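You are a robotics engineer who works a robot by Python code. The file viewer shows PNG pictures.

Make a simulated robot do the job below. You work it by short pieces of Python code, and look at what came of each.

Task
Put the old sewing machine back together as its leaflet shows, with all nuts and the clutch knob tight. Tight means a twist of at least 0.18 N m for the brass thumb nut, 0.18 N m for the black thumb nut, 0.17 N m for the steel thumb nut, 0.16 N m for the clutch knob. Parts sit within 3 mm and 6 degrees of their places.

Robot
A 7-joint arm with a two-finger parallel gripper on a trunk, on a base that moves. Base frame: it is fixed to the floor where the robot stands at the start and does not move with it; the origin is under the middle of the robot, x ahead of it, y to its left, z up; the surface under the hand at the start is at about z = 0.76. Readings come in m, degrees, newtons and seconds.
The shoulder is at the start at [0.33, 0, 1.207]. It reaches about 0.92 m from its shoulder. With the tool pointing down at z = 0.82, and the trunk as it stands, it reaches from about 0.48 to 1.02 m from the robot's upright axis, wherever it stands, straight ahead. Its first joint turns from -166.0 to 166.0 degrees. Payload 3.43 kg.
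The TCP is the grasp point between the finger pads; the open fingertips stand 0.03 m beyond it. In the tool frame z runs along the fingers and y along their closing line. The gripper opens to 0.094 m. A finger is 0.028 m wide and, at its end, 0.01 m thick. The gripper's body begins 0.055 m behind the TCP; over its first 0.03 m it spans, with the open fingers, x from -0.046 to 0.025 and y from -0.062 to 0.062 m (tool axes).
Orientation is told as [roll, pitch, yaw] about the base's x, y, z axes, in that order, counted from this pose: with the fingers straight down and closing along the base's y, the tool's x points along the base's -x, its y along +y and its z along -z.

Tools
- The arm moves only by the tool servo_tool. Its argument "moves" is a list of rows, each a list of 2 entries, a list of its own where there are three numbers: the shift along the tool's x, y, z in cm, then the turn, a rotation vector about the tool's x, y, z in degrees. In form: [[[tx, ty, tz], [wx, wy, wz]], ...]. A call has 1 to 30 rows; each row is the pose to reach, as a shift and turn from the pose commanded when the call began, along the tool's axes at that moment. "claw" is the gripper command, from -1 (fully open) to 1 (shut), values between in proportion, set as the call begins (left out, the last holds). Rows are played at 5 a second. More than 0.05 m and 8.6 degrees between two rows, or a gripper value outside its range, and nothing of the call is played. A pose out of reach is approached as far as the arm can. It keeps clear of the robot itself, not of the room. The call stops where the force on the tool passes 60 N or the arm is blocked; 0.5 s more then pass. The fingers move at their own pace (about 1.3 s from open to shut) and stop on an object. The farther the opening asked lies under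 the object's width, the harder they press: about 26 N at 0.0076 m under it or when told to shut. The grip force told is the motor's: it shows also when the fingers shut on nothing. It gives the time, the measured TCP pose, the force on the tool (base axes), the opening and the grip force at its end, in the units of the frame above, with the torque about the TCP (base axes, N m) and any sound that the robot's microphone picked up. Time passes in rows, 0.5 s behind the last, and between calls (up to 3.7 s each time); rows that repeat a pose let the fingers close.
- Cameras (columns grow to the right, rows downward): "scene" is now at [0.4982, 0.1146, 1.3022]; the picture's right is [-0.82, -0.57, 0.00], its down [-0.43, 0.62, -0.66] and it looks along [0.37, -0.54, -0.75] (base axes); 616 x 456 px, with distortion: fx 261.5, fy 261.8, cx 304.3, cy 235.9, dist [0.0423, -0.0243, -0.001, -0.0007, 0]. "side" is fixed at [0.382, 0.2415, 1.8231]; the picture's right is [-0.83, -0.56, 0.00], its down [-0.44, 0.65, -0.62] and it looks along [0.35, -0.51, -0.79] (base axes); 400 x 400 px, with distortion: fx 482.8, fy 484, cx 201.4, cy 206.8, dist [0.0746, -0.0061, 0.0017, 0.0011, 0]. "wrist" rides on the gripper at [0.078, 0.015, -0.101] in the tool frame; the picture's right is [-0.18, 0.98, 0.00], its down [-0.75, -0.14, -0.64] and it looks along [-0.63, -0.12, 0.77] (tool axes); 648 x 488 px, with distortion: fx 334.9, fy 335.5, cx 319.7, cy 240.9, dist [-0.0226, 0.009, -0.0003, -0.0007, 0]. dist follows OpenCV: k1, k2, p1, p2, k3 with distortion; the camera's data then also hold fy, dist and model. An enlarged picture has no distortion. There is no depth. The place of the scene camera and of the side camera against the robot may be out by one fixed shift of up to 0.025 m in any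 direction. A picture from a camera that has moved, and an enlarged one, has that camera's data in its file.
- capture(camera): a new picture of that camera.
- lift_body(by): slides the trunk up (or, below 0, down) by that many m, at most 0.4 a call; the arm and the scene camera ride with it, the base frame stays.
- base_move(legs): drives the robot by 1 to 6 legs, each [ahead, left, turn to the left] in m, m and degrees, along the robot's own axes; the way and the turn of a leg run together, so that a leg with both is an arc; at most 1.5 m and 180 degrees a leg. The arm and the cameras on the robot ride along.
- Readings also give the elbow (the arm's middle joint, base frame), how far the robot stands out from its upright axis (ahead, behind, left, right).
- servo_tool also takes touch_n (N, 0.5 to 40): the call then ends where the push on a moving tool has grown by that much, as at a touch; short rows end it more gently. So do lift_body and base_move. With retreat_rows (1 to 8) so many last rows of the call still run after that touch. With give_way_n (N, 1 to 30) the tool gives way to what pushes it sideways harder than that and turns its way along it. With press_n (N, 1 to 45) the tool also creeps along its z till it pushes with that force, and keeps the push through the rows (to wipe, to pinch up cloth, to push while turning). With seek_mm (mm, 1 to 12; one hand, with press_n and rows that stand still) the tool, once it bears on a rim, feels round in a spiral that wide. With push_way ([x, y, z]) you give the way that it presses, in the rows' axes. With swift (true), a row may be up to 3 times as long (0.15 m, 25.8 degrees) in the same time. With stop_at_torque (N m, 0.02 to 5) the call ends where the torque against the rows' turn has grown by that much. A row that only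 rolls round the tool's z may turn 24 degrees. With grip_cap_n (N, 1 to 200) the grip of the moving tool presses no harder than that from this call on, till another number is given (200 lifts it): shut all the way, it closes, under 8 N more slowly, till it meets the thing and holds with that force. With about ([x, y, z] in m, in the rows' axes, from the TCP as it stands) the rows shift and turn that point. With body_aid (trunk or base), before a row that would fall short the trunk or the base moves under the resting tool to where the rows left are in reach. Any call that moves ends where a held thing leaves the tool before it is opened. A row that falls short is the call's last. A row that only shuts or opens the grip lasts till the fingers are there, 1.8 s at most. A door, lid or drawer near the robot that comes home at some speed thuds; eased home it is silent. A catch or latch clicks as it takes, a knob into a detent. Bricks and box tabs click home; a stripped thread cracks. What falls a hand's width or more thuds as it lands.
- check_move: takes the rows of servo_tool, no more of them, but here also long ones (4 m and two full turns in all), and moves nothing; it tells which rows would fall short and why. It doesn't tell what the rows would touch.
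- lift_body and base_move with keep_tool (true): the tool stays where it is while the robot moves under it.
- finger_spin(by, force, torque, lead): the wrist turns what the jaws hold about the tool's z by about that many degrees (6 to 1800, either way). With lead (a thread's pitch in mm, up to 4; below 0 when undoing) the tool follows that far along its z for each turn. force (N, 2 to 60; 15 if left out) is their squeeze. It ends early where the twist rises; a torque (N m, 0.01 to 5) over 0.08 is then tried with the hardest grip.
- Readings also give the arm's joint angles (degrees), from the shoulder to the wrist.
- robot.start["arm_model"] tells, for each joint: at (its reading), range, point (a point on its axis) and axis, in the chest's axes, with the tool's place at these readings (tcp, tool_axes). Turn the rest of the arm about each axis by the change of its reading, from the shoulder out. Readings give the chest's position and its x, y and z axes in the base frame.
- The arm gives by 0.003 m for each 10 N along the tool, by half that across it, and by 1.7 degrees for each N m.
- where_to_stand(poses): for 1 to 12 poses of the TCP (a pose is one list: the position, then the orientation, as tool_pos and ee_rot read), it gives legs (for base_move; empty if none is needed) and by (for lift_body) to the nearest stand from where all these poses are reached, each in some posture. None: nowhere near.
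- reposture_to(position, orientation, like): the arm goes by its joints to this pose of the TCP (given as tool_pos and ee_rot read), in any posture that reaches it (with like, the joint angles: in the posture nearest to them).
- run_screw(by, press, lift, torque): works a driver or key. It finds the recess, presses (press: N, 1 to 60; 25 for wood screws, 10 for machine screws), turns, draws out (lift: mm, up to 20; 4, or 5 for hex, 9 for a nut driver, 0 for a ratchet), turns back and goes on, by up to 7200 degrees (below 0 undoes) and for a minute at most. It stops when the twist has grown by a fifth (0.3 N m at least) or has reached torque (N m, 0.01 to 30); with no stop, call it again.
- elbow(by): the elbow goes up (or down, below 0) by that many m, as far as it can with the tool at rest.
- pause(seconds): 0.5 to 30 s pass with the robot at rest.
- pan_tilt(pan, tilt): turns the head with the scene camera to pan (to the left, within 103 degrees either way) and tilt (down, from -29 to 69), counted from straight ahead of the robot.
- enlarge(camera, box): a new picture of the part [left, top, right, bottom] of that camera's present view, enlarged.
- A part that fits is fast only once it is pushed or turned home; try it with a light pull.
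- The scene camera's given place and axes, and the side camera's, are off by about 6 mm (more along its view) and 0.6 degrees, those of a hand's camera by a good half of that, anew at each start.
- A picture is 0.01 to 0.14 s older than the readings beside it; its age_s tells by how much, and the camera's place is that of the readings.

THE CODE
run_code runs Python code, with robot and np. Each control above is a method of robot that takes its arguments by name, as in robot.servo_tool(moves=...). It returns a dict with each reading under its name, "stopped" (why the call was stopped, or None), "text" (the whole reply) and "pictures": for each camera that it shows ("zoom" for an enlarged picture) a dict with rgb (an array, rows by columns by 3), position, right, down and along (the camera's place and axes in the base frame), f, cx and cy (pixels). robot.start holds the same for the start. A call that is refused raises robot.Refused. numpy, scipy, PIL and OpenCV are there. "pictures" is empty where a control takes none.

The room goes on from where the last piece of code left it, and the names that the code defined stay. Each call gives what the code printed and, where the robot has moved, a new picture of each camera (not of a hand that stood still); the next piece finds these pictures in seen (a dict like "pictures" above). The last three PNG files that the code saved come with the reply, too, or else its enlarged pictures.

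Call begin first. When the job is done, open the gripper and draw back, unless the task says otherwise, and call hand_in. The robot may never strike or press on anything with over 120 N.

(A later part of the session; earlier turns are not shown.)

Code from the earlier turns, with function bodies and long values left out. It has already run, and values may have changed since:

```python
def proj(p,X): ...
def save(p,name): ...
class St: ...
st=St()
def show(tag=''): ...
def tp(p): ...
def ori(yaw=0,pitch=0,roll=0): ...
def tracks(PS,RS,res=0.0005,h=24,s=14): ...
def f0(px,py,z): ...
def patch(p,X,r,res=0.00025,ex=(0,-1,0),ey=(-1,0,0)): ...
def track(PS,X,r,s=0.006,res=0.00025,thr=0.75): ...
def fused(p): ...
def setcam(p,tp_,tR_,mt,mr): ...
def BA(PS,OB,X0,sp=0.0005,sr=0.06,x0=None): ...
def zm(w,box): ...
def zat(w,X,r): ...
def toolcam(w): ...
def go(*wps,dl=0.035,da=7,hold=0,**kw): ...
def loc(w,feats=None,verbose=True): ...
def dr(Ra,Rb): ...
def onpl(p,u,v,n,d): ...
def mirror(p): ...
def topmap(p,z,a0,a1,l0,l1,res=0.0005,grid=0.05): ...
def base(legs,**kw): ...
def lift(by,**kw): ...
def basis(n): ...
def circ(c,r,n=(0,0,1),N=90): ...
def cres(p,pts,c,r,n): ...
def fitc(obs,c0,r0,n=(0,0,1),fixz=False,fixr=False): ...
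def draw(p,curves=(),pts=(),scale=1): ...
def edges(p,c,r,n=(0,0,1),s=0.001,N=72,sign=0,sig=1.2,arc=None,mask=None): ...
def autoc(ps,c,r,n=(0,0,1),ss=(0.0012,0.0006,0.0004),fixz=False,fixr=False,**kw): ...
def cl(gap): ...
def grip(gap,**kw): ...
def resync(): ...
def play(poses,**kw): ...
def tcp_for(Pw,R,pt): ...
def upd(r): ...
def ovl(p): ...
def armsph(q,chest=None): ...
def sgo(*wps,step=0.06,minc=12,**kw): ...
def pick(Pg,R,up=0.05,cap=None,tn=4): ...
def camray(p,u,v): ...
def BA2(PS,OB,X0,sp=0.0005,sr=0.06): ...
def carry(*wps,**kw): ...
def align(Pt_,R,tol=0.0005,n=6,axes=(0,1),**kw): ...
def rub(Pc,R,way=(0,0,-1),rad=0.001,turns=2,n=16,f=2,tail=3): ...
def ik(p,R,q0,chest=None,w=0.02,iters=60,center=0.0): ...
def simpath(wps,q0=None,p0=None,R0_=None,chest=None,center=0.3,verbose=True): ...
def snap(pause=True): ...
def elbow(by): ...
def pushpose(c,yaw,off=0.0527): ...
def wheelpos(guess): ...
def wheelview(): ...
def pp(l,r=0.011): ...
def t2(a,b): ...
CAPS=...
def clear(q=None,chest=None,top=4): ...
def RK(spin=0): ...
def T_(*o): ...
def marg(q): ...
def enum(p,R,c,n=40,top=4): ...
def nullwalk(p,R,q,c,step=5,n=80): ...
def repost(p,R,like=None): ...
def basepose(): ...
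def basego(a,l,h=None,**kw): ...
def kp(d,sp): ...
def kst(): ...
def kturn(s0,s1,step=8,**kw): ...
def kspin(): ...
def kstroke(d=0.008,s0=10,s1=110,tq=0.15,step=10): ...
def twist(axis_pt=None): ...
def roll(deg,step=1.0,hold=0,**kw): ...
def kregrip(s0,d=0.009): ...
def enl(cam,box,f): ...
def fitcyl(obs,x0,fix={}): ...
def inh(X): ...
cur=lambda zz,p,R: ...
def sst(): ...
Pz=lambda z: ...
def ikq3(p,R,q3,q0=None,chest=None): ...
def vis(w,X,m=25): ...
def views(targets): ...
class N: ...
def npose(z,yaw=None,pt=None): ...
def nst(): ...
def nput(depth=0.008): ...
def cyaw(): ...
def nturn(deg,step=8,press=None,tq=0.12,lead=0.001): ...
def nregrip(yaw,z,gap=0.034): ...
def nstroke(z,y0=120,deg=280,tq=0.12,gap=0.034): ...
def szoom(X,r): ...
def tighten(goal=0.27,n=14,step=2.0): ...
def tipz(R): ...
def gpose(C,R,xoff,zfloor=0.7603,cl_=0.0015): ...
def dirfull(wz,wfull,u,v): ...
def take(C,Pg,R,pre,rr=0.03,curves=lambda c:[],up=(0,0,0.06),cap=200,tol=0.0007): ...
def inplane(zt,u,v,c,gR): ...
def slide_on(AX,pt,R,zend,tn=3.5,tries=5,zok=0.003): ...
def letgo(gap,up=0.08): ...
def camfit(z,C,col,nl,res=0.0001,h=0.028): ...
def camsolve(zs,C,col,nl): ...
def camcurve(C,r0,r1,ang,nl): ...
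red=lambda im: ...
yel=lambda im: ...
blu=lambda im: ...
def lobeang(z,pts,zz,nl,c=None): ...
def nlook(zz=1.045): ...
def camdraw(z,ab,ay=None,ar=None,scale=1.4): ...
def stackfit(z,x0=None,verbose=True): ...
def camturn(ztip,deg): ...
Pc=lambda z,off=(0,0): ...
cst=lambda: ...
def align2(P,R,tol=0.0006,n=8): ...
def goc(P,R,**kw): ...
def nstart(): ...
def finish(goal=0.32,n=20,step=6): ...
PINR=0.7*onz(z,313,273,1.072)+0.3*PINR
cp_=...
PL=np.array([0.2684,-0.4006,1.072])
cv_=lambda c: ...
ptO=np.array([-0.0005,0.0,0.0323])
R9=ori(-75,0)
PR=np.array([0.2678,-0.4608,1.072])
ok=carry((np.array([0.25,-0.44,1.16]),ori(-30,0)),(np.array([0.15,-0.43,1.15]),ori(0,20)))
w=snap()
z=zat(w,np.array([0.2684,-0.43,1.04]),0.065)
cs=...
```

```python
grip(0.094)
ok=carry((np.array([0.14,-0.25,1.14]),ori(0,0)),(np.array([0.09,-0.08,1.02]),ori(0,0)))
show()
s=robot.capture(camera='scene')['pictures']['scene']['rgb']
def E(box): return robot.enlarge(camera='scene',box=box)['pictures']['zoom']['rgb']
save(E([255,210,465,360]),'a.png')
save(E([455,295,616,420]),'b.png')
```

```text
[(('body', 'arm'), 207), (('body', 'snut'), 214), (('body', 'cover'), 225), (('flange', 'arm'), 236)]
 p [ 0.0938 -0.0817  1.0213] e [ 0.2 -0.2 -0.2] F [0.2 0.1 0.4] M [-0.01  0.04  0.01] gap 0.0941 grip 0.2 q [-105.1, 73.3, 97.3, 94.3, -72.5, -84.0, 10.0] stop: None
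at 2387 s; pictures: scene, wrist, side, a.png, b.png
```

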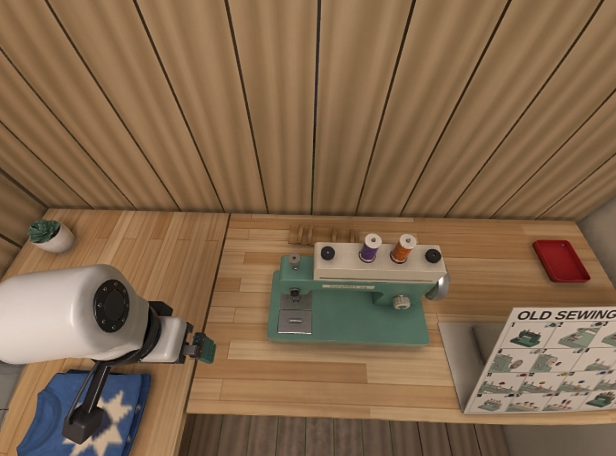

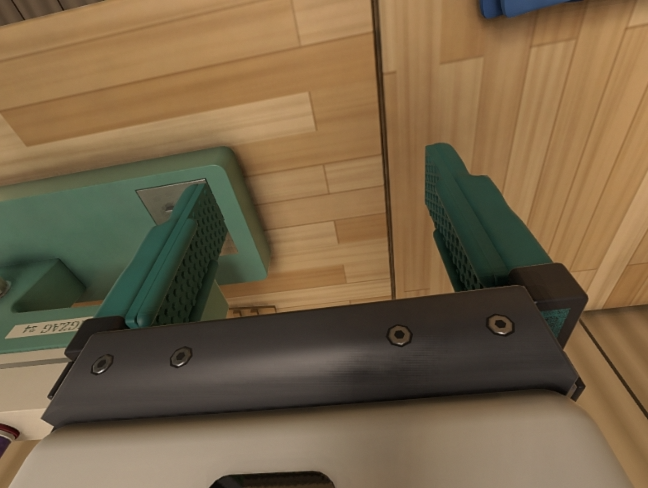

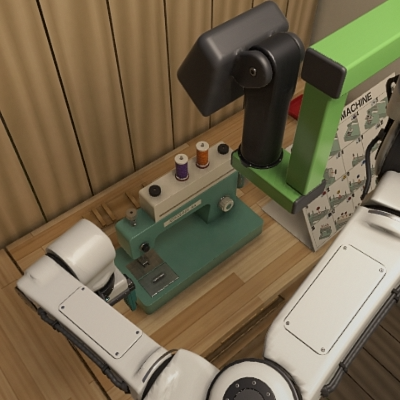

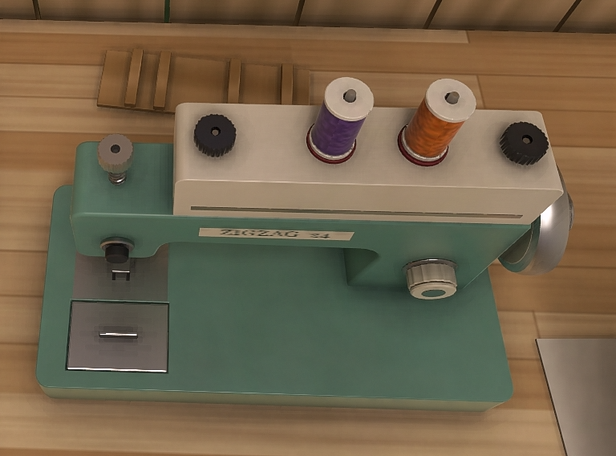

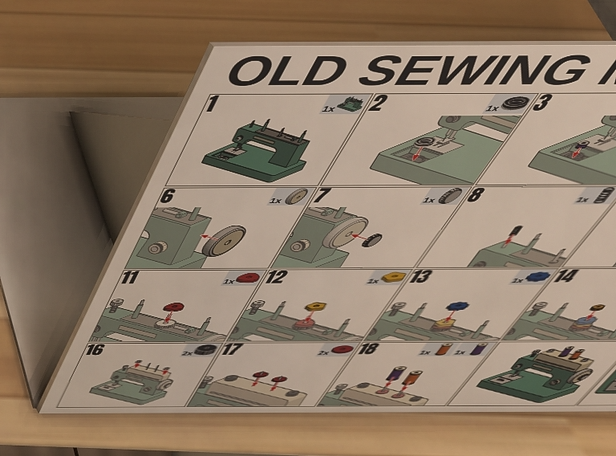

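```python
r=robot.pan_tilt(pan=-50,tilt=45)
s=robot.capture(camera='scene')['pictures']['scene']
sp=tp(s)
def LP(l,f): 
    a=np.array([0.0275,0.76]);b=np.array([0.18,1.026]);m=a+(b-a)*f;return np.array([m[0],l,m[1]])
for l,f in ((-0.612,0),(-1.045,0),(-0.612,1),(-1.045,1)): print(proj(sp,LP(l,f)))
uv=np.array([proj(sp,LP(l,f)) for l,f in ((-0.612,0),(-1.045,0),(-0.612,1),(-1.045,1))])
b=[int(uv[:,0].min()-25),int(uv[:,1].min()-15),int(uv[:,0].max()+15),int(uv[:,1].max()+20)]
save(E(b),'a.png')
uv=np.array([proj(sp,LP(l,f)) for l,f in ((-0.77,0),(-1.045,0),(-0.77,0.3),(-1.045,0.3))])
b=[int(uv[:,0].min()-20),int(uv[:,1].min()-8),int(uv[:,0].max()),int(uv[:,1].max()+10)]
save(E(b),'b.png')
```

```text
[367.5547 376.8045]
[434.3833 272.4237]
[325.6368 282.2261]
[414.9842 190.5915]
at 2389 s; pictures: scene, wrist, side, a.png, b.png
```

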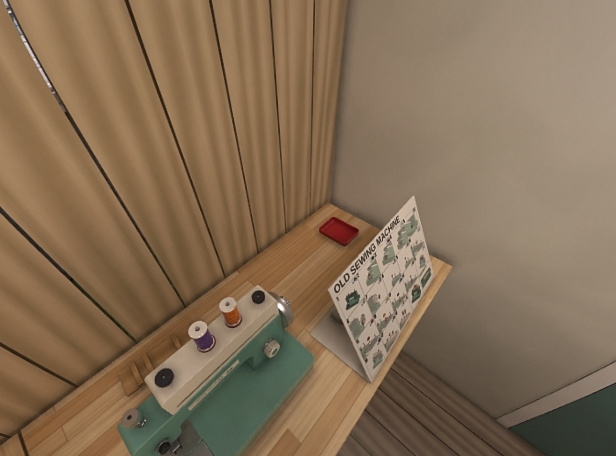

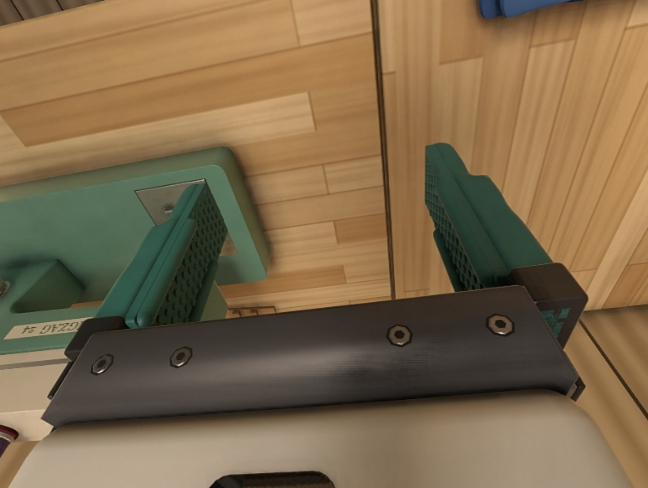

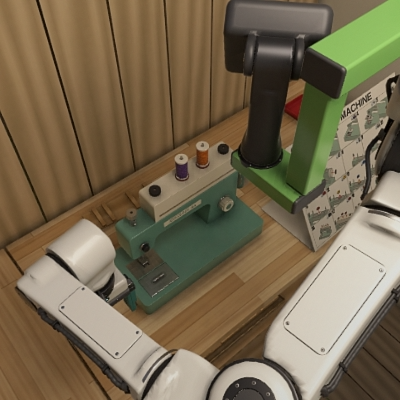

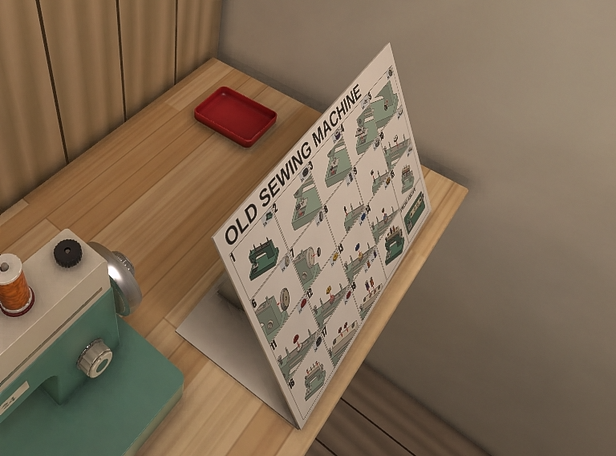

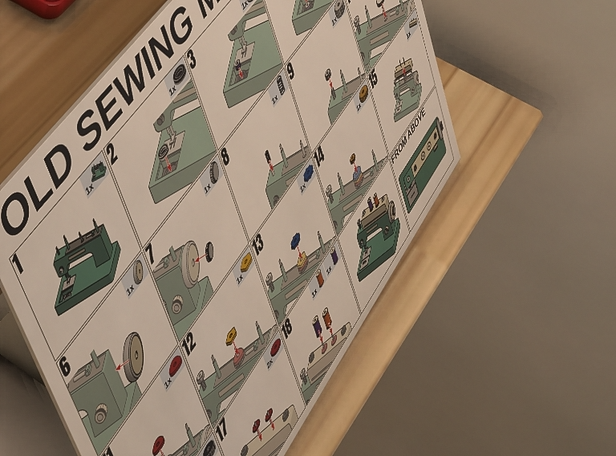

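Request:
hand_in()

```text
Handed in.
```

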